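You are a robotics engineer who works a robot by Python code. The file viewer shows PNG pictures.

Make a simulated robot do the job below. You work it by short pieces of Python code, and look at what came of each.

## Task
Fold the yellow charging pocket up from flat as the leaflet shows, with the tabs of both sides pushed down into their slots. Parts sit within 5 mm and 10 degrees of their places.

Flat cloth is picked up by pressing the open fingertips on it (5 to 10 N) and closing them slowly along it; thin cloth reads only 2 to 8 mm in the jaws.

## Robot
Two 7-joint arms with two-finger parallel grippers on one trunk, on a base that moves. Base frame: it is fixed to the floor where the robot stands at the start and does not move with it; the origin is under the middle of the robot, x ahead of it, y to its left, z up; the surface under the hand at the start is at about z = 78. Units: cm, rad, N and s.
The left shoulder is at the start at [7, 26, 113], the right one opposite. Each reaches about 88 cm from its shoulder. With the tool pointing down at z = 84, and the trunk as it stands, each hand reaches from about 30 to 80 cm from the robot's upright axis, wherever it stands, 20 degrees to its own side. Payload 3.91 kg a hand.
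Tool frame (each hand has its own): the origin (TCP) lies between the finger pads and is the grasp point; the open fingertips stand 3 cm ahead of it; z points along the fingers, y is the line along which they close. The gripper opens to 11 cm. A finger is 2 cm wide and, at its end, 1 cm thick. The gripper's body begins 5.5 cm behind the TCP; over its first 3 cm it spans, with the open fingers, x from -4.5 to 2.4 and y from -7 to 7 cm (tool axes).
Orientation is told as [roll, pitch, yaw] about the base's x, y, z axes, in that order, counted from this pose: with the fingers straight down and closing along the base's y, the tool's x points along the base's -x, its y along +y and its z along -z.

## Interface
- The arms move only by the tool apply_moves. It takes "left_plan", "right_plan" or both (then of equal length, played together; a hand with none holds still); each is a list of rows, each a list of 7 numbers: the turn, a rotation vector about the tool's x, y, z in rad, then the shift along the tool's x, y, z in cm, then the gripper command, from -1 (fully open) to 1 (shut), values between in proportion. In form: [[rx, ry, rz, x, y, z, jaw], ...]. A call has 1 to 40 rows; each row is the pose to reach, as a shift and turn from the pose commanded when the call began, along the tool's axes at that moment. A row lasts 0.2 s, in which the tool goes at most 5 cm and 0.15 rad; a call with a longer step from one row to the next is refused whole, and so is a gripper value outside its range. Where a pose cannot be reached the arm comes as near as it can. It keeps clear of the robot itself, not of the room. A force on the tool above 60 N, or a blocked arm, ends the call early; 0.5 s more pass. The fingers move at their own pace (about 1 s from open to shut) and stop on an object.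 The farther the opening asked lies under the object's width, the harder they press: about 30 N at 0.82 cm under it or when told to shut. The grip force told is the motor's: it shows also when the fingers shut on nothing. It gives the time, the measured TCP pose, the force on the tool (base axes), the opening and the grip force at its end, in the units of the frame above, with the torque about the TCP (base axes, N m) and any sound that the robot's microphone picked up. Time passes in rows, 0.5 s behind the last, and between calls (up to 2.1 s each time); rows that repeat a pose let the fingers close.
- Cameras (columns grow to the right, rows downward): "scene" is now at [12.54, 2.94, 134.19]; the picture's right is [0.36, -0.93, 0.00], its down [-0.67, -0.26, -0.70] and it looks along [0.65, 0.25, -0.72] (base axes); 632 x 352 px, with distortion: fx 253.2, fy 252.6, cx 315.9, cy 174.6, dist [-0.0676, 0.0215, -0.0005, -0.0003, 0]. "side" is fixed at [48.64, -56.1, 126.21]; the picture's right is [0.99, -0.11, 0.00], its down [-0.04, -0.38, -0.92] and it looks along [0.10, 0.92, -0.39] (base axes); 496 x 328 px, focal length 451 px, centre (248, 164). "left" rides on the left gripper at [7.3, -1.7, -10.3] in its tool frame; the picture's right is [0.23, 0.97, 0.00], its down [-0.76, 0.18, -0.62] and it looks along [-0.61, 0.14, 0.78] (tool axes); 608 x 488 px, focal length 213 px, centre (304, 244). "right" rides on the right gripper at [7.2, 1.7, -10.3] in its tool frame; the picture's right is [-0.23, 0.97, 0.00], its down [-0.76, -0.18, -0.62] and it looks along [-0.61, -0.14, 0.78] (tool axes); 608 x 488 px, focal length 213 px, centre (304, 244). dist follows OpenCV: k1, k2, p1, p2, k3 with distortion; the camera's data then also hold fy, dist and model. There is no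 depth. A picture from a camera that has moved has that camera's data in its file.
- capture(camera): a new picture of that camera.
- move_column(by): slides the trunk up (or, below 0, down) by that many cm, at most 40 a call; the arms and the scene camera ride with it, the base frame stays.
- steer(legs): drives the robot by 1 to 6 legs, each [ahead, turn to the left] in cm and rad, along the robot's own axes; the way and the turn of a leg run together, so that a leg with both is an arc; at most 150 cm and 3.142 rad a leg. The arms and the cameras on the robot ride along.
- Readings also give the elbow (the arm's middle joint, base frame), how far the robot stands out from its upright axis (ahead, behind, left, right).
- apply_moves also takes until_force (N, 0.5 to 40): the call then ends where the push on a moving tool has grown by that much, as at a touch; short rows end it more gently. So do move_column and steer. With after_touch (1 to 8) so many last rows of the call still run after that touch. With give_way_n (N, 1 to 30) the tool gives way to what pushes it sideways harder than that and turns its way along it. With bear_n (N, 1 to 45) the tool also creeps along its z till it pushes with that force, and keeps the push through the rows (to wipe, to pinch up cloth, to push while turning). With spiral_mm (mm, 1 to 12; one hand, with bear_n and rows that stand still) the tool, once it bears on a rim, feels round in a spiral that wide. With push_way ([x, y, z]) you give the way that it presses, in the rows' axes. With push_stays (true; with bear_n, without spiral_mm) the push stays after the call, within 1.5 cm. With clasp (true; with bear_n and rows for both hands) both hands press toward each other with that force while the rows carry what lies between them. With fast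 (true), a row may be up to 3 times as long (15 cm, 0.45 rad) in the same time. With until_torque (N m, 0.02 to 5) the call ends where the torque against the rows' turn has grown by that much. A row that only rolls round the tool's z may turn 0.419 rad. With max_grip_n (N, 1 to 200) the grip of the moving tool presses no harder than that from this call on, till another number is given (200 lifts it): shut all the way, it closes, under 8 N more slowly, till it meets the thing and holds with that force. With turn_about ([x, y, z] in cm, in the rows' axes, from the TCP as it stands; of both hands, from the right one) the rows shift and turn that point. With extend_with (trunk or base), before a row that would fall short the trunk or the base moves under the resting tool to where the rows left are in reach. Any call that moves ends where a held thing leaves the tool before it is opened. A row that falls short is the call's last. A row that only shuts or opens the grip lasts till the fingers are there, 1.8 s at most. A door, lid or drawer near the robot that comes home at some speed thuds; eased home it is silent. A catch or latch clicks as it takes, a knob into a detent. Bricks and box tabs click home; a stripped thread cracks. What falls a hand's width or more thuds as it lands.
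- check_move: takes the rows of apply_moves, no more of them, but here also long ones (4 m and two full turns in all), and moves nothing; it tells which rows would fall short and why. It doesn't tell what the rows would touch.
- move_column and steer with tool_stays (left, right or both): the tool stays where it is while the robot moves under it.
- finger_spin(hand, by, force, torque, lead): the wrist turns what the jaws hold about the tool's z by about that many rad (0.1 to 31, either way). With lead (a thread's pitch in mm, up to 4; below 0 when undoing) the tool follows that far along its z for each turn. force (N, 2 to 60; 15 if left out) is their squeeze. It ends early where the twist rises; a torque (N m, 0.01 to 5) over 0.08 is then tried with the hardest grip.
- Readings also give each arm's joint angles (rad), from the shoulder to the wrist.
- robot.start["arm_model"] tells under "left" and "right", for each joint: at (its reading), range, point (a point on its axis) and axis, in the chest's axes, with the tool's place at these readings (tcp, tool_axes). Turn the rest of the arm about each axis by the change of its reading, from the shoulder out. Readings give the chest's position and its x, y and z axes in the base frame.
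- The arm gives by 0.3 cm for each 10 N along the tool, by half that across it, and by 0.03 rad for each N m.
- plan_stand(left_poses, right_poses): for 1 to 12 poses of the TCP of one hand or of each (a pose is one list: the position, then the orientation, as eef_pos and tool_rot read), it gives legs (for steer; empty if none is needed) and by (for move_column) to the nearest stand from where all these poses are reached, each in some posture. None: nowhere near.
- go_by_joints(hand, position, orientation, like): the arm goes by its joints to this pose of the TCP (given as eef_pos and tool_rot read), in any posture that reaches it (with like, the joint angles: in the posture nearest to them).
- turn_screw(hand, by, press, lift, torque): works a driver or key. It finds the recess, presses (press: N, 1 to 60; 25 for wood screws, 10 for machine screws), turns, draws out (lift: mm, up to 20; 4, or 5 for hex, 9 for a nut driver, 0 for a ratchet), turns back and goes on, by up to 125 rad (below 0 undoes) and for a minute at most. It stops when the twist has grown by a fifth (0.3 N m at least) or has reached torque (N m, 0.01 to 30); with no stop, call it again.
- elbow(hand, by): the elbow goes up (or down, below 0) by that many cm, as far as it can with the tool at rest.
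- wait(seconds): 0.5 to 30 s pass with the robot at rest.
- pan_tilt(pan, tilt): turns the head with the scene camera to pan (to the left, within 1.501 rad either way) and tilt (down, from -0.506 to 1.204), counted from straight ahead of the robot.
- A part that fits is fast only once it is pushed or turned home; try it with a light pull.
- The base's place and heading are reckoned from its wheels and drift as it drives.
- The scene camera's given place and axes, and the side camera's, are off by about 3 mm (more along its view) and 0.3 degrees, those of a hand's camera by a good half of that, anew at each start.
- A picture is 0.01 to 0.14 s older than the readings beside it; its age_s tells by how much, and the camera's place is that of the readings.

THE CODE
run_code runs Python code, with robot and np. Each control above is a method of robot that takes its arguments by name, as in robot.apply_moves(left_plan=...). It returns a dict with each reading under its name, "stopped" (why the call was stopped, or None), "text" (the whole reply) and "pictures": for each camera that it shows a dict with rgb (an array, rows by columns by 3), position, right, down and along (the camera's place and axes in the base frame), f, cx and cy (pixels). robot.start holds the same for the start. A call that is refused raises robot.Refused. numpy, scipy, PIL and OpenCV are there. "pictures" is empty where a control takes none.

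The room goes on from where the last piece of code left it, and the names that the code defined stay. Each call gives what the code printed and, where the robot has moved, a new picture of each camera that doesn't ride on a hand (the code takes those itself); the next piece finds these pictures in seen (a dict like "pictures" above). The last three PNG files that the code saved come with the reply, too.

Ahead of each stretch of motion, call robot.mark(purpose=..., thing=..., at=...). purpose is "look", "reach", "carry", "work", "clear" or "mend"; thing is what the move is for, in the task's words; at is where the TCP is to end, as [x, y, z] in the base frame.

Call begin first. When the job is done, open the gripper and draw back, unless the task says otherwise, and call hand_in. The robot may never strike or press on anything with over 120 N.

Request:
begin()

```text
The code runs in /workdir/runs/start0.
time: 0.0
left_eef_pos: [41.81, 32.24, 107.48]
left_tool_rot: [0.001, 0.001, -0.001]
left_wrist_force: [0.2, 0.0, 0.0]
left_wrist_torque: [-0.01, 0.02, -0.01]
left_width: 11.0
left_grip_force: 0.1
left_joint angles: [2.417, 0.808, -1.988, 2.147, -1.459, 0.592, 2.82]
left_elbow: [26.31, 51.45, 133.46]
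right_eef_pos: [38.14, -6.62, 101.66]
right_tool_rot: [-0.001, 0.0, -0.001]
right_wrist_force: [-0.9, -0.7, -0.1]
right_wrist_torque: [-0.01, -0.03, 0.01]
right_width: 11.01
right_grip_force: 0.2
right_joint angles: [1.997, 0.202, -1.496, 2.164, -1.459, 0.435, -2.712]
right_elbow: [41.13, -30.35, 128.82]
trunk travel left (down, up): [-64.0, 30.0]
robot x, y, heading: [-0.03, -0.24, 0.0]
stands out: [49.2, 28.4, 59.0, 37.4]
chest position: [0.07, 0.03, 113.05]
chest axes: [[1.0, 0.0, -0.0002], [0.0, 1.0, -0.0001], [0.0002, 0.0001, 1.0]]
head pan, tilt: [0.372, 0.799]
at 0 s; pictures: scene, side
```

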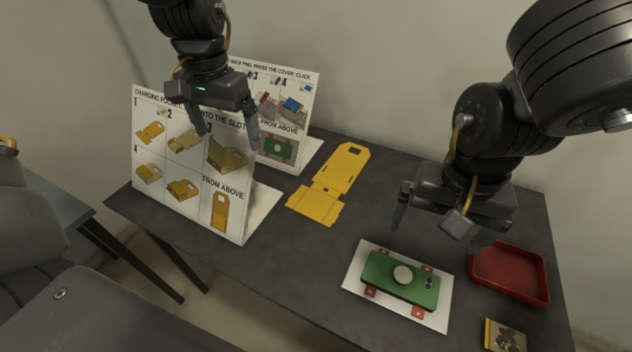

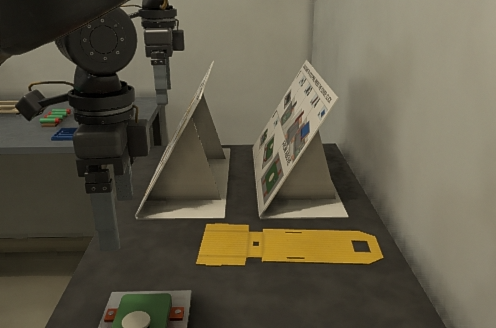

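```python
from PIL import Image
import cv2
def save(p,name,scale=1,crop=None):
    im=Image.fromarray(np.asarray(p['rgb']).astype(np.uint8))
    if crop: im=im.crop(crop)
    if scale!=1: im=im.resize((int(im.width*scale),int(im.height*scale)),Image.LANCZOS)
    im.save(name)
print(robot.start.keys())
P={}
for c in ['scene','side','left','right']:
    r=robot.capture(camera=c)
    P[c]=r['pictures'][c]
    print(c,{k:v for k,v in P[c].items() if k!='rgb'})
save(P['scene'],'a.png',5,(110,50,390,260))
save(P['left'],'b.png',2)
save(P['right'],'c.png',2)
print(robot.start['arm_model'])
```

```text
dict_keys(['stopped', 'text', 'time', 'left_eef_pos', 'left_tool_rot', 'left_wrist_force', 'left_wrist_torque', 'left_width', 'left_grip_force', 'left_joint angles', 'left_elbow', 'right_eef_pos', 'right_tool_rot', 'right_wrist_force', 'right_wrist_torque', 'right_width', 'right_grip_force', 'right_joint angles', 'right_elbow', 'trunk travel left (down, up)', 'robot x, y, heading', 'stands out', 'chest position', 'chest axes', 'head pan, tilt', 'pictures', 'arm_model'])
scene {'position': array([ 12.54,   2.94, 134.19]), 'right': array([ 3.627e-01, -9.319e-01,  1.000e-04]), 'down': array([-0.6682, -0.2601, -0.6971]), 'along': array([ 0.6496,  0.2528, -0.717 ]), 'f': 253.2, 'cx': 315.9, 'cy': 174.6, 'fy': 252.6, 'dist': array([-0.0676,  0.0215, -0.0005, -0.0003,  0.    ]), 'model': 'radial', 'age_s': 0.085}
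side {'position': array([ 48.64, -56.1 , 126.21]), 'right': array([ 0.9937, -0.112 ,  0.    ]), 'down': array([-0.0434, -0.3847, -0.922 ]), 'along': array([ 0.1033,  0.9162, -0.3871]), 'f': 450.6, 'cx': 248.0, 'cy': 164.0, 'age_s': 0.085}
left {'position': array([ 34.56,  30.59, 117.8 ]), 'right': array([-2.272e-01,  9.738e-01, -3.000e-04]), 'down': array([0.7615, 0.1779, 0.6233]), 'along': array([ 0.6071,  0.1414, -0.782 ]), 'f': 213.2, 'cx': 304.0, 'cy': 244.0, 'age_s': 0.099}
right {'position': array([ 30.82,  -5.01, 112.09]), 'right': array([ 2.261e-01,  9.741e-01, -1.000e-04]), 'down': array([ 0.7608, -0.1766,  0.6244]), 'along': array([ 0.6083, -0.1412, -0.7811]), 'f': 213.2, 'cx': 304.0, 'cy': 244.0, 'age_s': 0.091}
{'left': {'at': [2.41815, 0.80844, -1.98828, 2.14641, -1.45997, 0.59202, 2.82045], 'range': [[-1.15192, 2.96706], [-0.40143, 2.56563], [-2.56563, 2.56563], [0.03491, 2.51327], [-1.46608, 1.46608], [-2.00713, 2.00713], [-3.00197, 3.00197]], 'point': [[6.98, 18.76, 0.01], [6.98, 26.0, 0.01], [12.17, 34.21, 5.89], [26.58, 51.4, 20.31], [37.68, 30.79, 19.92], [41.78, 32.16, 13.49], [41.78, 32.16, 7.99]], 'axis': [[0.0, -1.0, -0.0001], [-0.7496, -0.0001, 0.6619], [-0.4572, -0.7231, -0.5178], [0.4911, 0.2802, -0.8248], [-0.7871, -0.2628, -0.558], [-0.3165, 0.9486, -0.0004], [-0.0001, 0.0004, 1.0]], 'slides': [False, False, False, False, False, False, False], 'tcp': [41.79, 32.15, -5.51], 'tool_axes': [[-1.0, -0.0009, -0.0001], [-0.0009, 1.0, -0.0004], [0.0001, -0.0004, -1.0]]}, 'right': {'at': [1.99735, 0.20298, -1.49522, 2.16351, -1.45997, 0.43476, -2.71137], 'range': [[-1.15192, 2.96706], [-0.40143, 2.56563], [-2.56563, 2.56563], [0.03491, 2.51327], [-1.46608, 1.46608], [-2.00713, 2.00713], [-3.00197, 3.00197]], 'point': [[6.98, -18.79, 0.01], [6.98, -26.03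, 0.01], [17.1, -28.32, 4.61], [41.19, -30.63, 15.82], [35.11, -8.05, 14.79], [38.08, -6.69, 7.76], [38.08, -6.69, 2.26]], 'axis': [[0.0, -1.0, -0.0001], [0.4139, 0.0001, -0.9103], [0.8916, -0.2017, 0.4054], [-0.4266, -0.074, 0.9014], [0.8243, 0.3783, 0.4212], [-0.4171, 0.9089, 0.0], [0.0, 0.0, -1.0]], 'slides': [False, False, False, False, False, False, False], 'tcp': [38.08, -6.69, -11.24], 'tool_axes': [[-1.0, 0.0, 0.0], [0.0, 1.0, 0.0], [0.0, 0.0, -1.0]]}}
at 0 s; pictures: a.png, b.png, c.png
```

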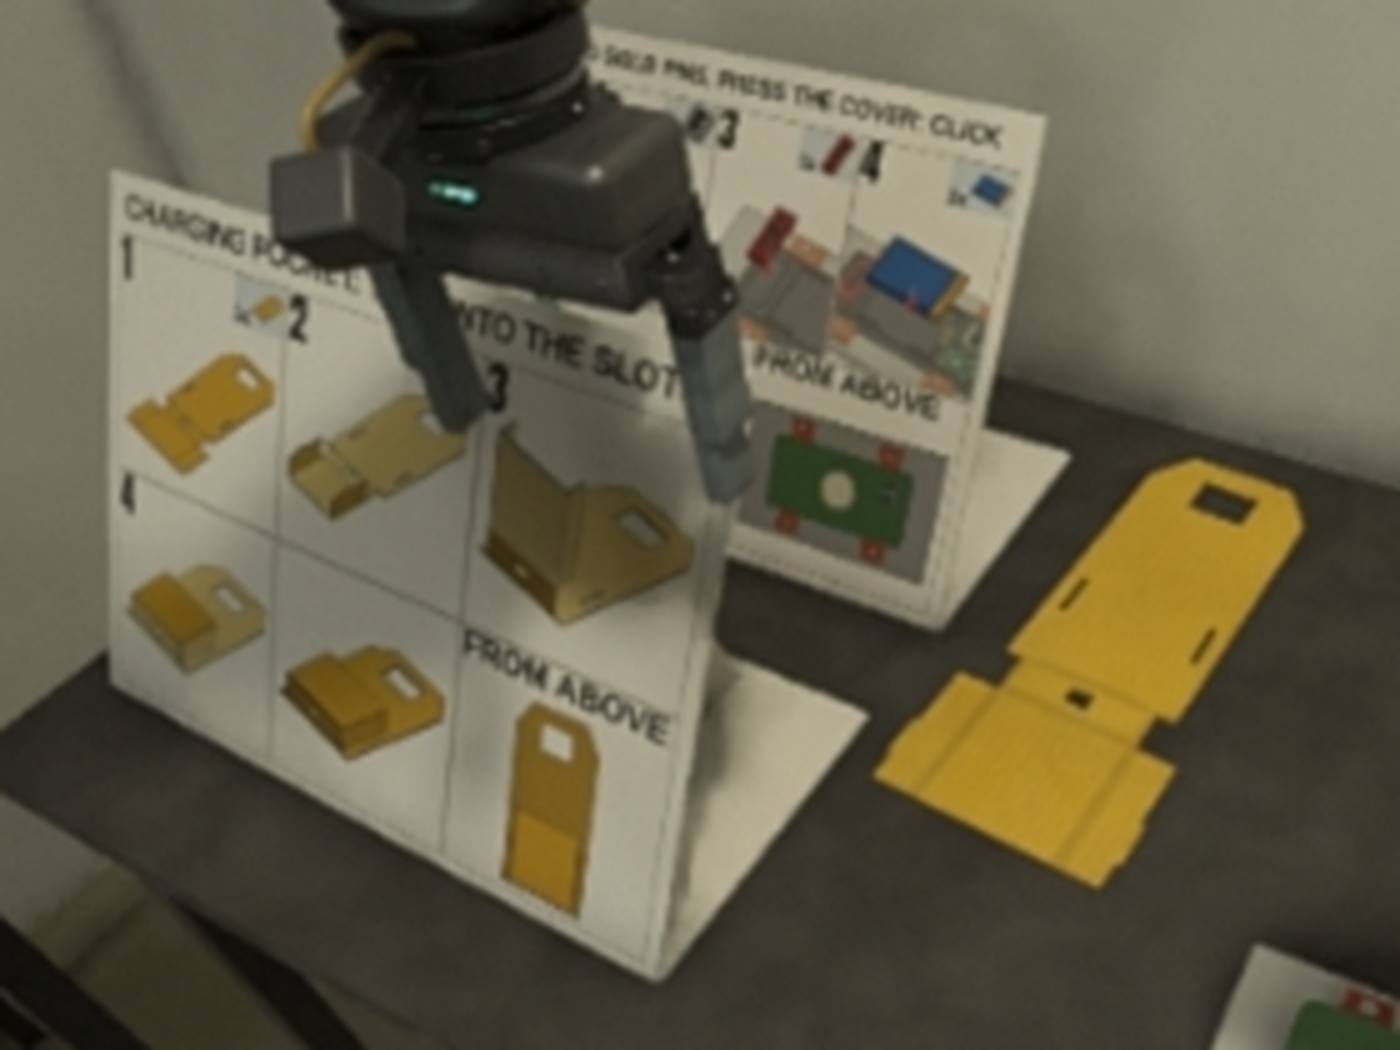

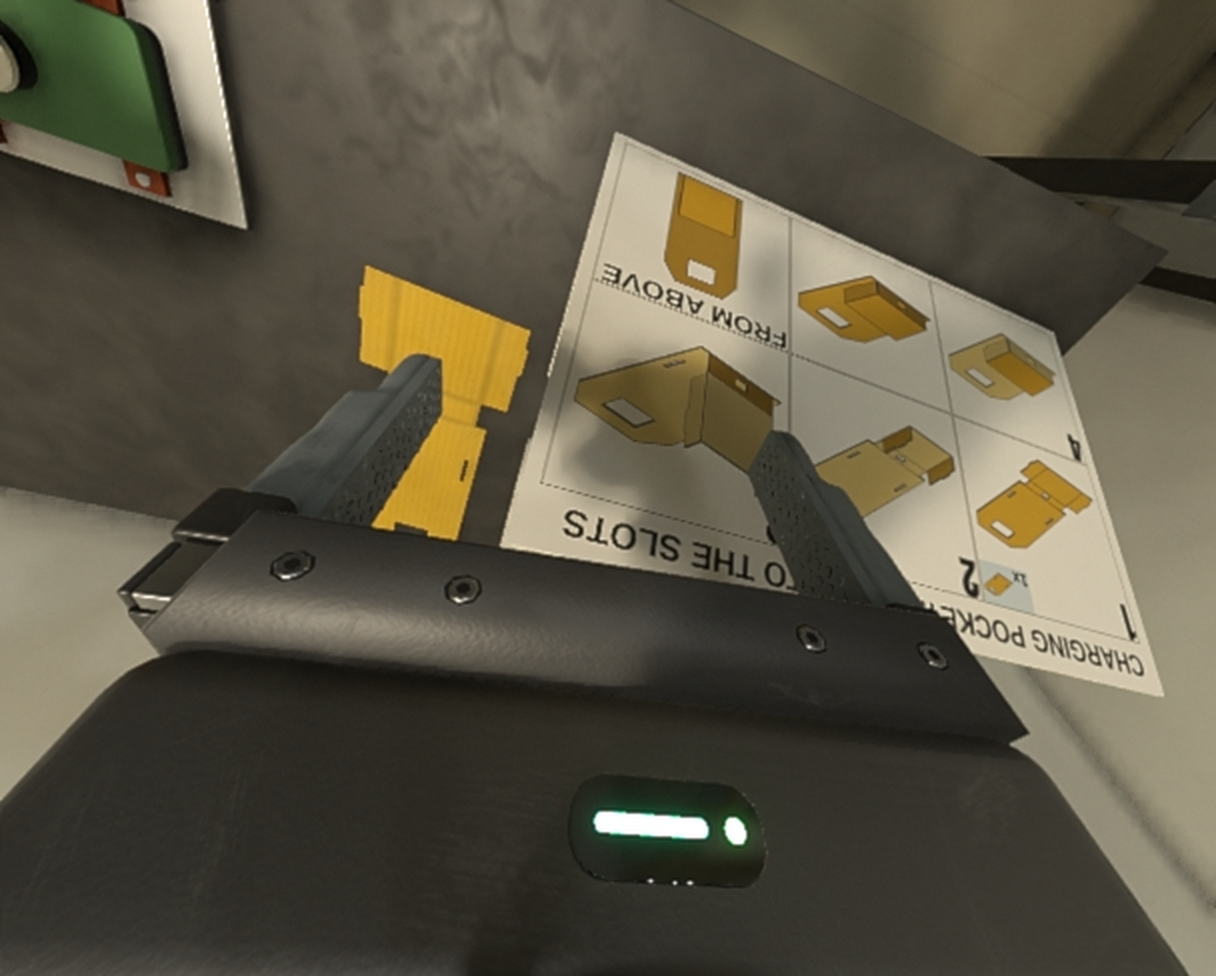

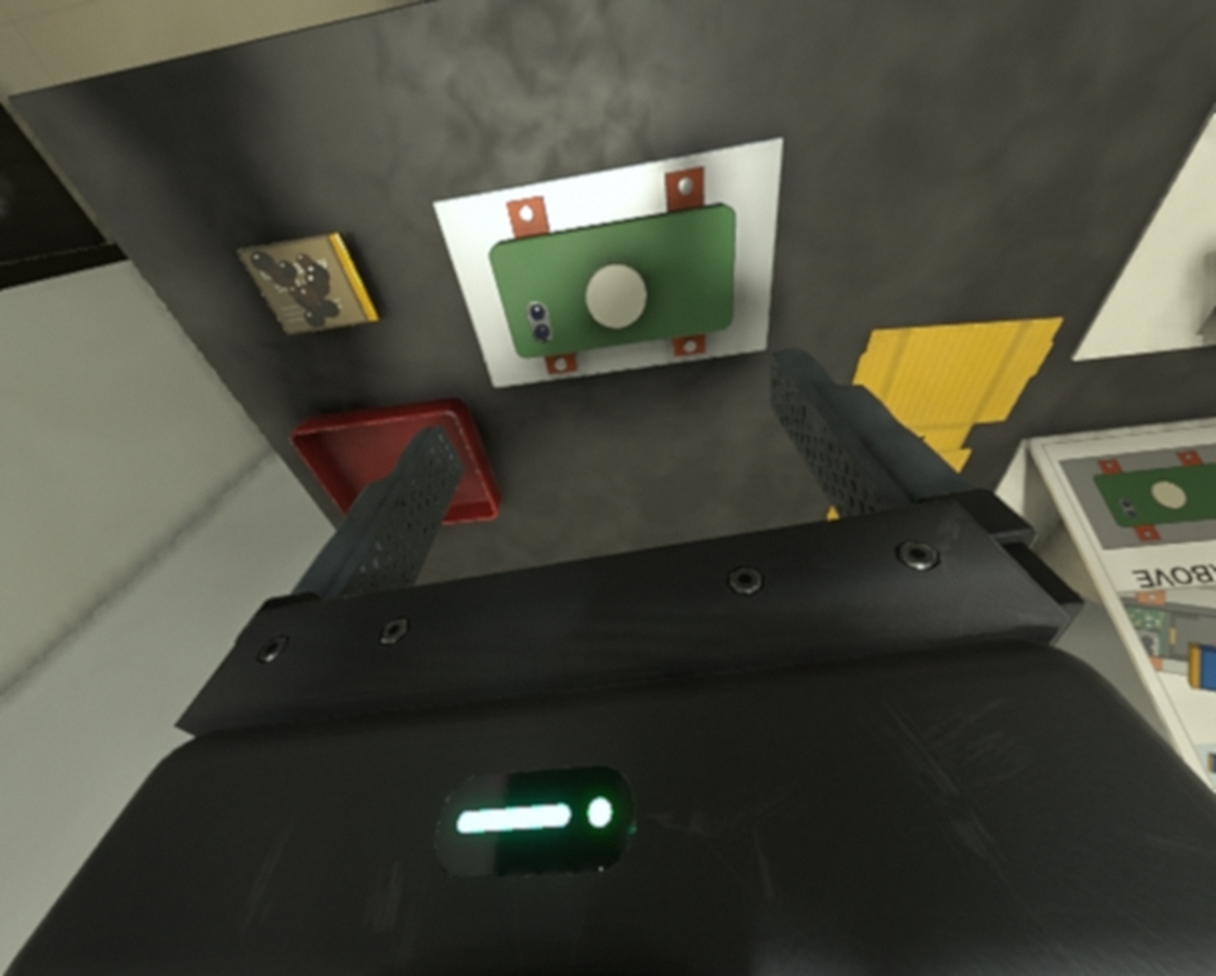

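```python
def cap(c,n=1):
    ps=[robot.capture(camera=c)['pictures'][c] for i in range(n)]
    p=dict(ps[-1]); p['rgb']=np.mean([q['rgb'].astype(float) for q in ps],0)
    return p
for c in P: P[c]=cap(c,6)
im=Image.fromarray(P['left']['rgb'].astype(np.uint8)).crop((240,55,600,360)).rotate(180).resize((1440,1220),Image.LANCZOS); im.save('a.png')
save(P['side'],'b.png',7,(185,200,395,290))
save(P['scene'],'c.png',10,(275,130,385,240))
```

```text
at 0 s; pictures: a.png, b.png, c.png
```

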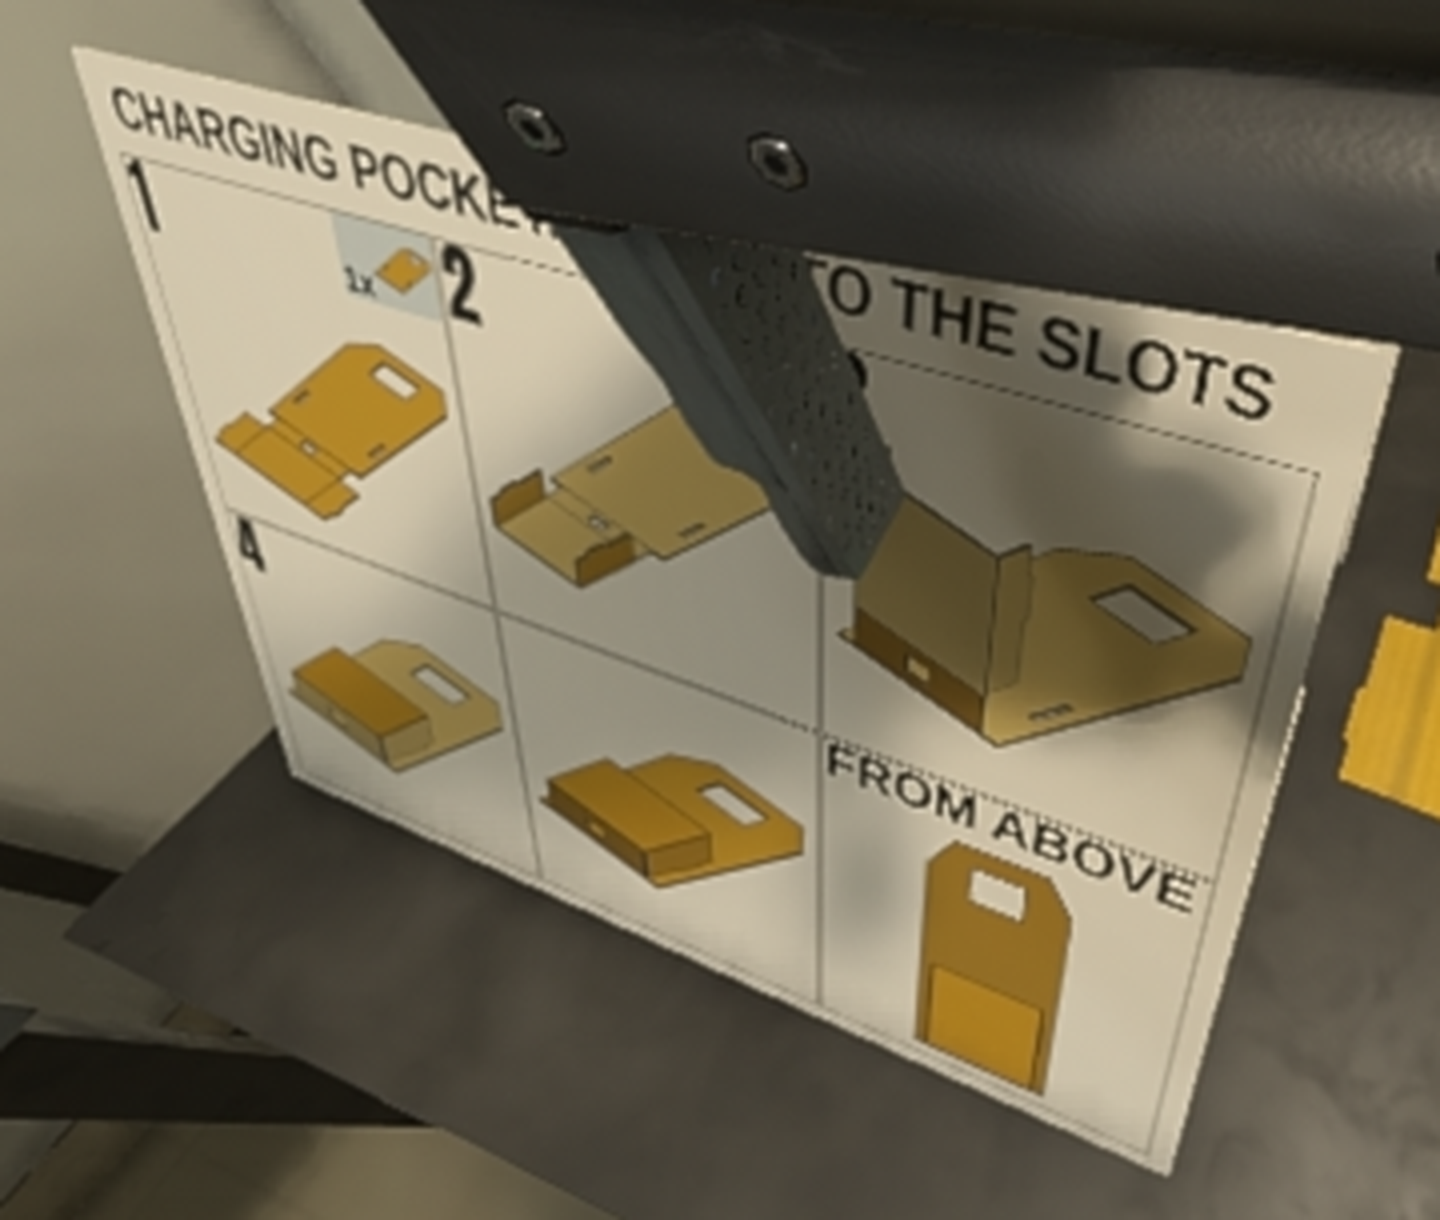

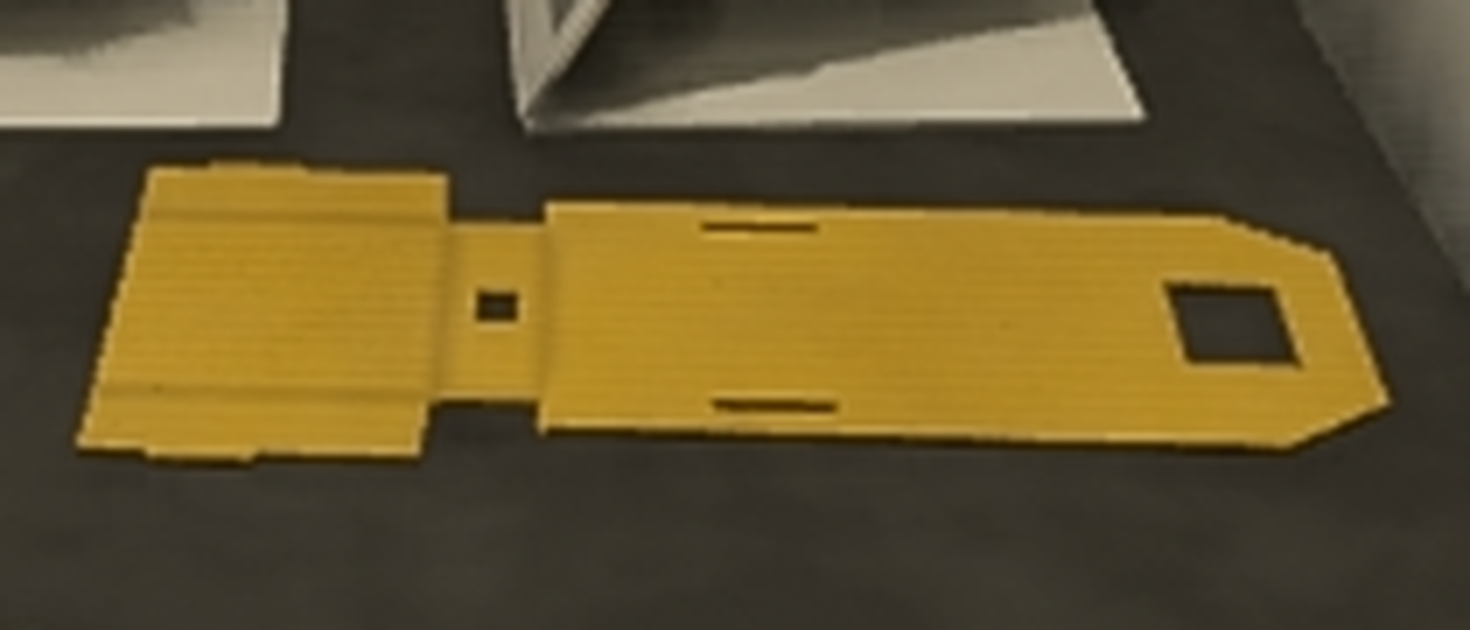

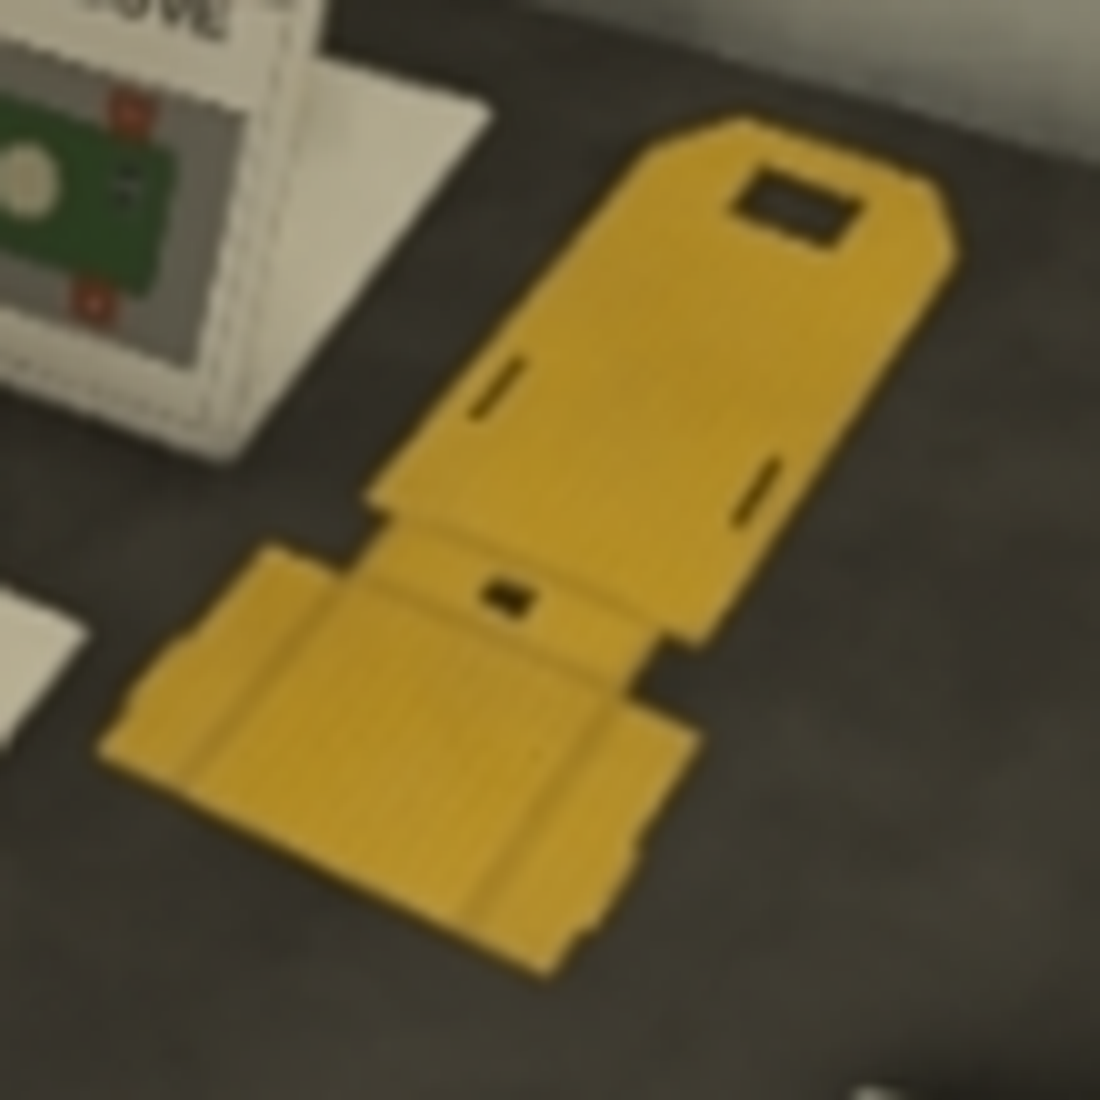

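```python
def ray(p,u,v):
    fx=p['f']; fy=p.get('fy',fx)
    if 'dist' in p:
        K=np.array([[fx,0,p['cx']],[0,fy,p['cy']],[0,0,1.]])
        x,y=cv2.undistortPoints(np.array([[[u,v]]],float),K,np.array(p['dist']))[0,0]
    else: x=(u-p['cx'])/fx; y=(v-p['cy'])/fy
    d=np.array(p['along'])+x*np.array(p['right'])+y*np.array(p['down'])
    return np.array(p['position'],float),d/np.linalg.norm(d)
def onz(p,u,v,z):
    o,d=ray(p,u,v); return o+d*(z-o[2])/d[2]
def proj(p,X):
    X=np.asarray(X,float); d=X-np.array(p['position'])
    z=d@np.array(p['along']); x=d@np.array(p['right'])/z; y=d@np.array(p['down'])/z
    if 'dist' in p:
        k1,k2,p1,p2,k3=p['dist']; r=x*x+y*y; s=1+k1*r+k2*r*r+k3*r**3
        x,y=x*s+2*p1*x*y+p2*(r+2*x*x), y*s+p1*(r+2*y*y)+2*p2*x*y
    return np.stack([p['cx']+p['f']*x,p['cy']+p.get('fy',p['f'])*y],-1)
def tri(obs):
    A=np.zeros((3,3)); b=np.zeros(3); rs=[]
    for p,u,v in obs:
        o,d=ray(p,u,v); M=np.eye(3)-np.outer(d,d); A+=M; b+=M@o; rs.append((o,M))
    X=np.linalg.solve(A,b)
    return X,[float(np.linalg.norm(M@(X-o))) for o,M in rs]
np.set_printoptions(precision=2,suppress=True,linewidth=160)
sd=lambda u,v:(P['side'],185+u/7,200+v/7)
sc=lambda u,v:(P['scene'],275+u/10,130+v/10)
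pts={'frontR':((77,446),(548,980)),'frontL':((150,168),(95,750)),'sideR_b':((420,457),(706,738)),'sideL_b':((447,175),(268,542)),
'backR':((539,431),(700,648)),'backL':((546,202),(362,497)),'topR':((1390,403),(932,183)),'topL':((1330,254),(742,116)),'chR':((1290,448),(961,258)),'chL':((1222,217),(648,153)),
'st1':((279,126),(91,632)),'st2':((530,130),(229,464)),'st2b':((1146,120),(494,108))}
for k,(a,b) in pts.items():
    X,e=tri([sd(*a),sc(*b)]); print(k,X,np.array(e),onz(*sd(*a),78.2),onz(*sc(*b),78.2))
def ortho(p,z,x0,x1,y0,y1,s=30,off=0.5):
    # image: up = +x, left = +y
    xs=x1-(np.arange(int((x1-x0)*s))+.5)/s; ys=y1-(np.arange(int((y1-y0)*s))+.5)/s
    X,Y=np.meshgrid(xs,ys,indexing='ij'); uv=proj(p,np.stack([X,Y,np.full_like(X,z)],-1))-off
    im=cv2.remap(np.clip(p['rgb'],0,255).astype(np.uint8),uv[...,0].astype(np.float32),uv[...,1].astype(np.float32),cv2.INTER_CUBIC)
    im=np.ascontiguousarray(im)
    for x in range(int(np.ceil(x0)),int(x1)+1):
        for y in range(int(np.ceil(y0)),int(y1)+1):
            if x%5==0 and y%5==0:
                c=(int((y1-y)*s),int((x1-x)*s)); cv2.drawMarker(im,c,(0,255,255),cv2.MARKER_CROSS,8); cv2.putText(im,f'{x},{y}',(c[0]+3,c[1]-3),0,0.35,(0,255,255))
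    return im
Image.fromarray(np.hstack([ortho(P[c],78.2,40,90,5,35,18) for c in ['scene','side','left']])).save('a.png')
Image.fromarray(ortho(P['scene'],78,15,100,-45,80,10)).save('b.png')
```

```text
frontR [46.86 12.47 78.11] [0.09 0.09] [46.94 12.45 78.2 ] [46.71 12.41 78.2 ]
frontL [49.21 26.54 78.09] [0.02 0.02] [49.19 26.32 78.2 ] [49.16 26.51 78.2 ]
sideR_b [55.65 10.87 78.27] [0.01 0.01] [55.66 10.98 78.2 ] [55.69 10.88 78.2 ]
sideL_b [58.02 25.14 78.12] [0.06 0.06] [57.95 24.92 78.2 ] [58.02 25.14 78.2 ]
backR [58.89 12.   78.03] [0. 0.] [58.85 11.77 78.2 ] [58.75 11.97 78.2 ]
backL [60.71 23.21 78.16] [0.05 0.05] [60.66 23.06 78.2 ] [60.74 23.22 78.2 ]
topR [81.28 10.43 78.34] [0.1 0.1] [81.27 10.5  78.2 ] [81.61 10.48 78.2 ]
topL [82.35 17.52 78.43] [0.09 0.09] [82.42 17.75 78.2 ] [82.77 17.62 78.2 ]
chR [77.87  8.66 78.38] [0.03 0.03] [77.94  8.86 78.2 ] [78.12  8.69 78.2 ]
chL [80.07 20.24 77.95] [0.13 0.13] [80.05 20.03 78.2 ] [79.58 20.1  78.2 ]
st1 [53.15 28.62 78.03] [0.06 0.06] [53.18 28.41 78.2 ] [52.96 28.5  78.2 ]
st2 [60.81 27.67 77.95] [0.04 0.04] [60.78 27.3  78.2 ] [60.55 27.54 78.2 ]
st2b [79.73 25.86 78.27] [0.12 0.12] [79.65 25.79 78.2 ] [79.99 25.95 78.2 ]
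at 0 s; pictures: a.png, b.png
```

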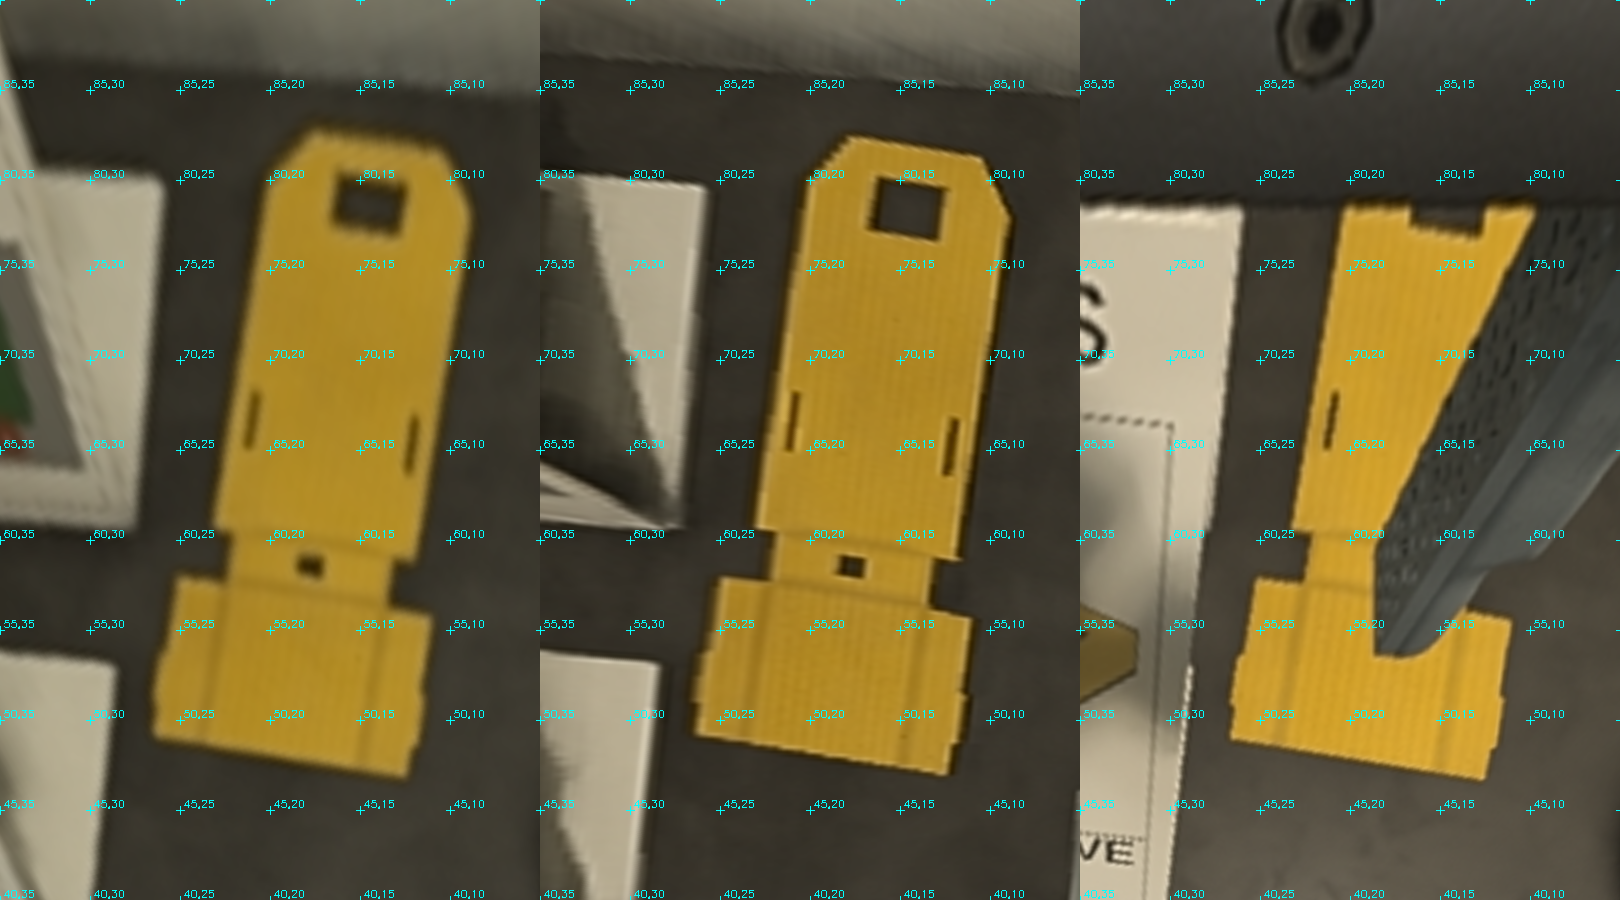

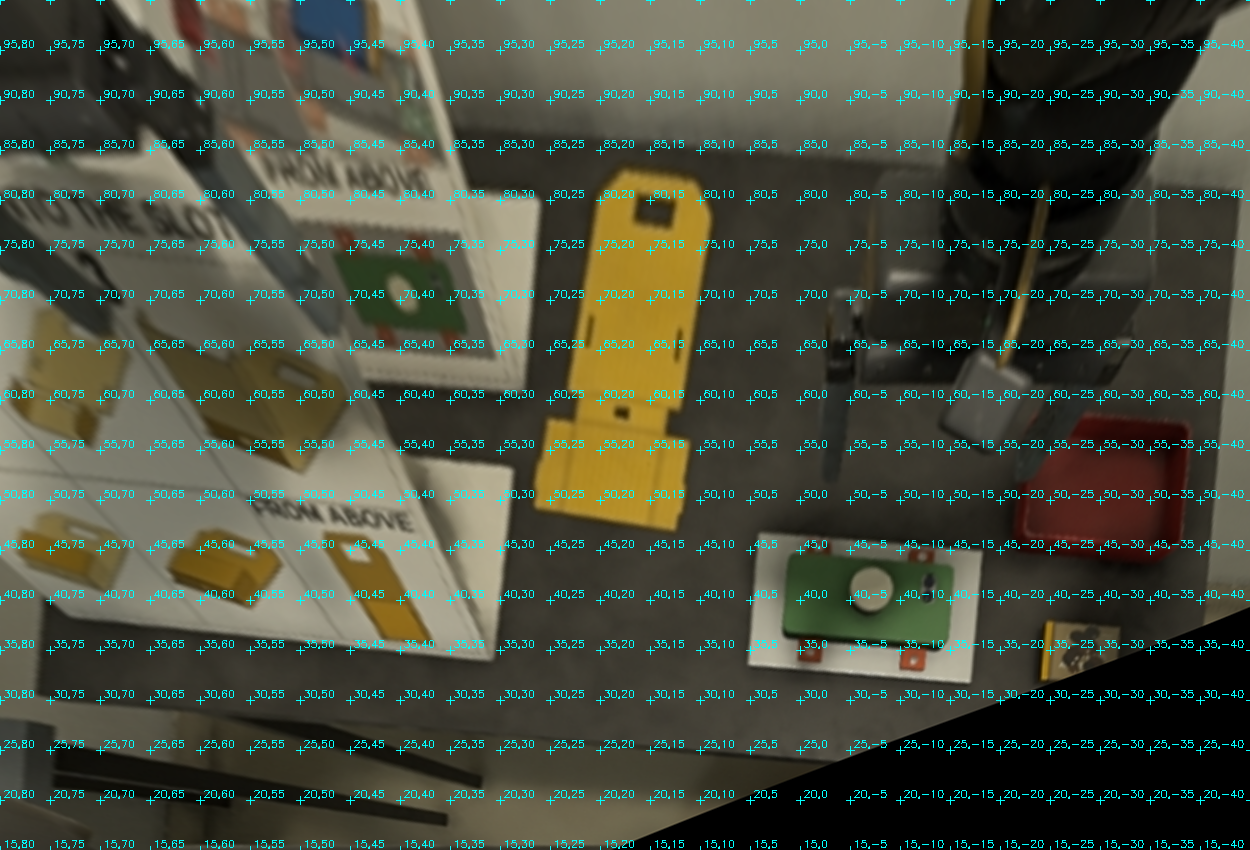

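```python
def orthoB(p,z,O,yaw,a0,a1,b0,b1,s=40,off=0.5,grid=2):
    ex=np.array([np.cos(yaw),np.sin(yaw),0]); ey=np.array([-np.sin(yaw),np.cos(yaw),0])
    xs=a1-(np.arange(int((a1-a0)*s))+.5)/s; ys=b1-(np.arange(int((b1-b0)*s))+.5)/s
    X,Y=np.meshgrid(xs,ys,indexing='ij'); W=np.array([O[0],O[1],z])+X[...,None]*ex+Y[...,None]*ey
    uv=proj(p,W)-off
    im=np.ascontiguousarray(cv2.remap(np.clip(p['rgb'],0,255).astype(np.uint8),uv[...,0].astype(np.float32),uv[...,1].astype(np.float32),cv2.INTER_CUBIC))
    for x in range(int(np.ceil(a0)),int(a1)+1):
        for y in range(int(np.ceil(b0)),int(b1)+1):
            c=(int((b1-y)*s),int((a1-x)*s)); cv2.circle(im,c,1,(0,255,255),-1)
            if x%4==0 and y%4==0: cv2.putText(im,f'{x},{y}',(c[0]+3,c[1]-3),0,0.35,(0,255,255))
    return im
O0=(59.75,17.55); yaw0=np.radians(-9.2)
Image.fromarray(np.hstack([orthoB(P[c],78.2,O0,yaw0,-13,10,-8.5,8.5,36) for c in ['side','left','right']])).save('a.png')
save(P['side'],'b.png',5,(0,0,240,270))
a=Image.fromarray(P['left']['rgb'].astype(np.uint8)); b=Image.fromarray(P['scene']['rgb'].astype(np.uint8))
W=Image.new('RGB',(1600,1300)); W.paste(a.crop((130,165,230,265)).resize((700,700),Image.LANCZOS),(0,0)); W.paste(a.crop((360,205,460,305)).resize((700,700),Image.LANCZOS),(700,0))
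W.paste(b.crop((375,160,525,260)).resize((900,600),Image.LANCZOS),(0,700)); W.paste(b.crop((160,60,270,160)).resize((660,600),Image.LANCZOS),(900,700)); W.save('c.png')
print(robot.check_move(right_plan=[[0,0,0,-15,25,18,1]]))
```

```text
{'stopped': None, 'text': 'right hand would fall short: row 1 (row 1: joint 2, 7 at its end (1 is at the shoulder); short by 8.4 cm and 0.0 rad; no clear posture reaches the last pose from here; it does with the tool turned by [0.262, 0.0, 0.0] rad about the base axes; with extend_with the robot looks for a place from which the rows are in reach)', 'right hand would fall short': 'row 1 (row 1: joint 2, 7 at its end (1 is at the shoulder); short by 8.4 cm and 0.0 rad; no clear posture reaches the last pose from here; it does with the tool turned by [0.262, 0.0, 0.0] rad about the base axes; with extend_with the robot looks for a place from which the rows are in reach)', 'pictures': {}}
at 0 s; pictures: scene, side, a.png, b.png, c.png
```

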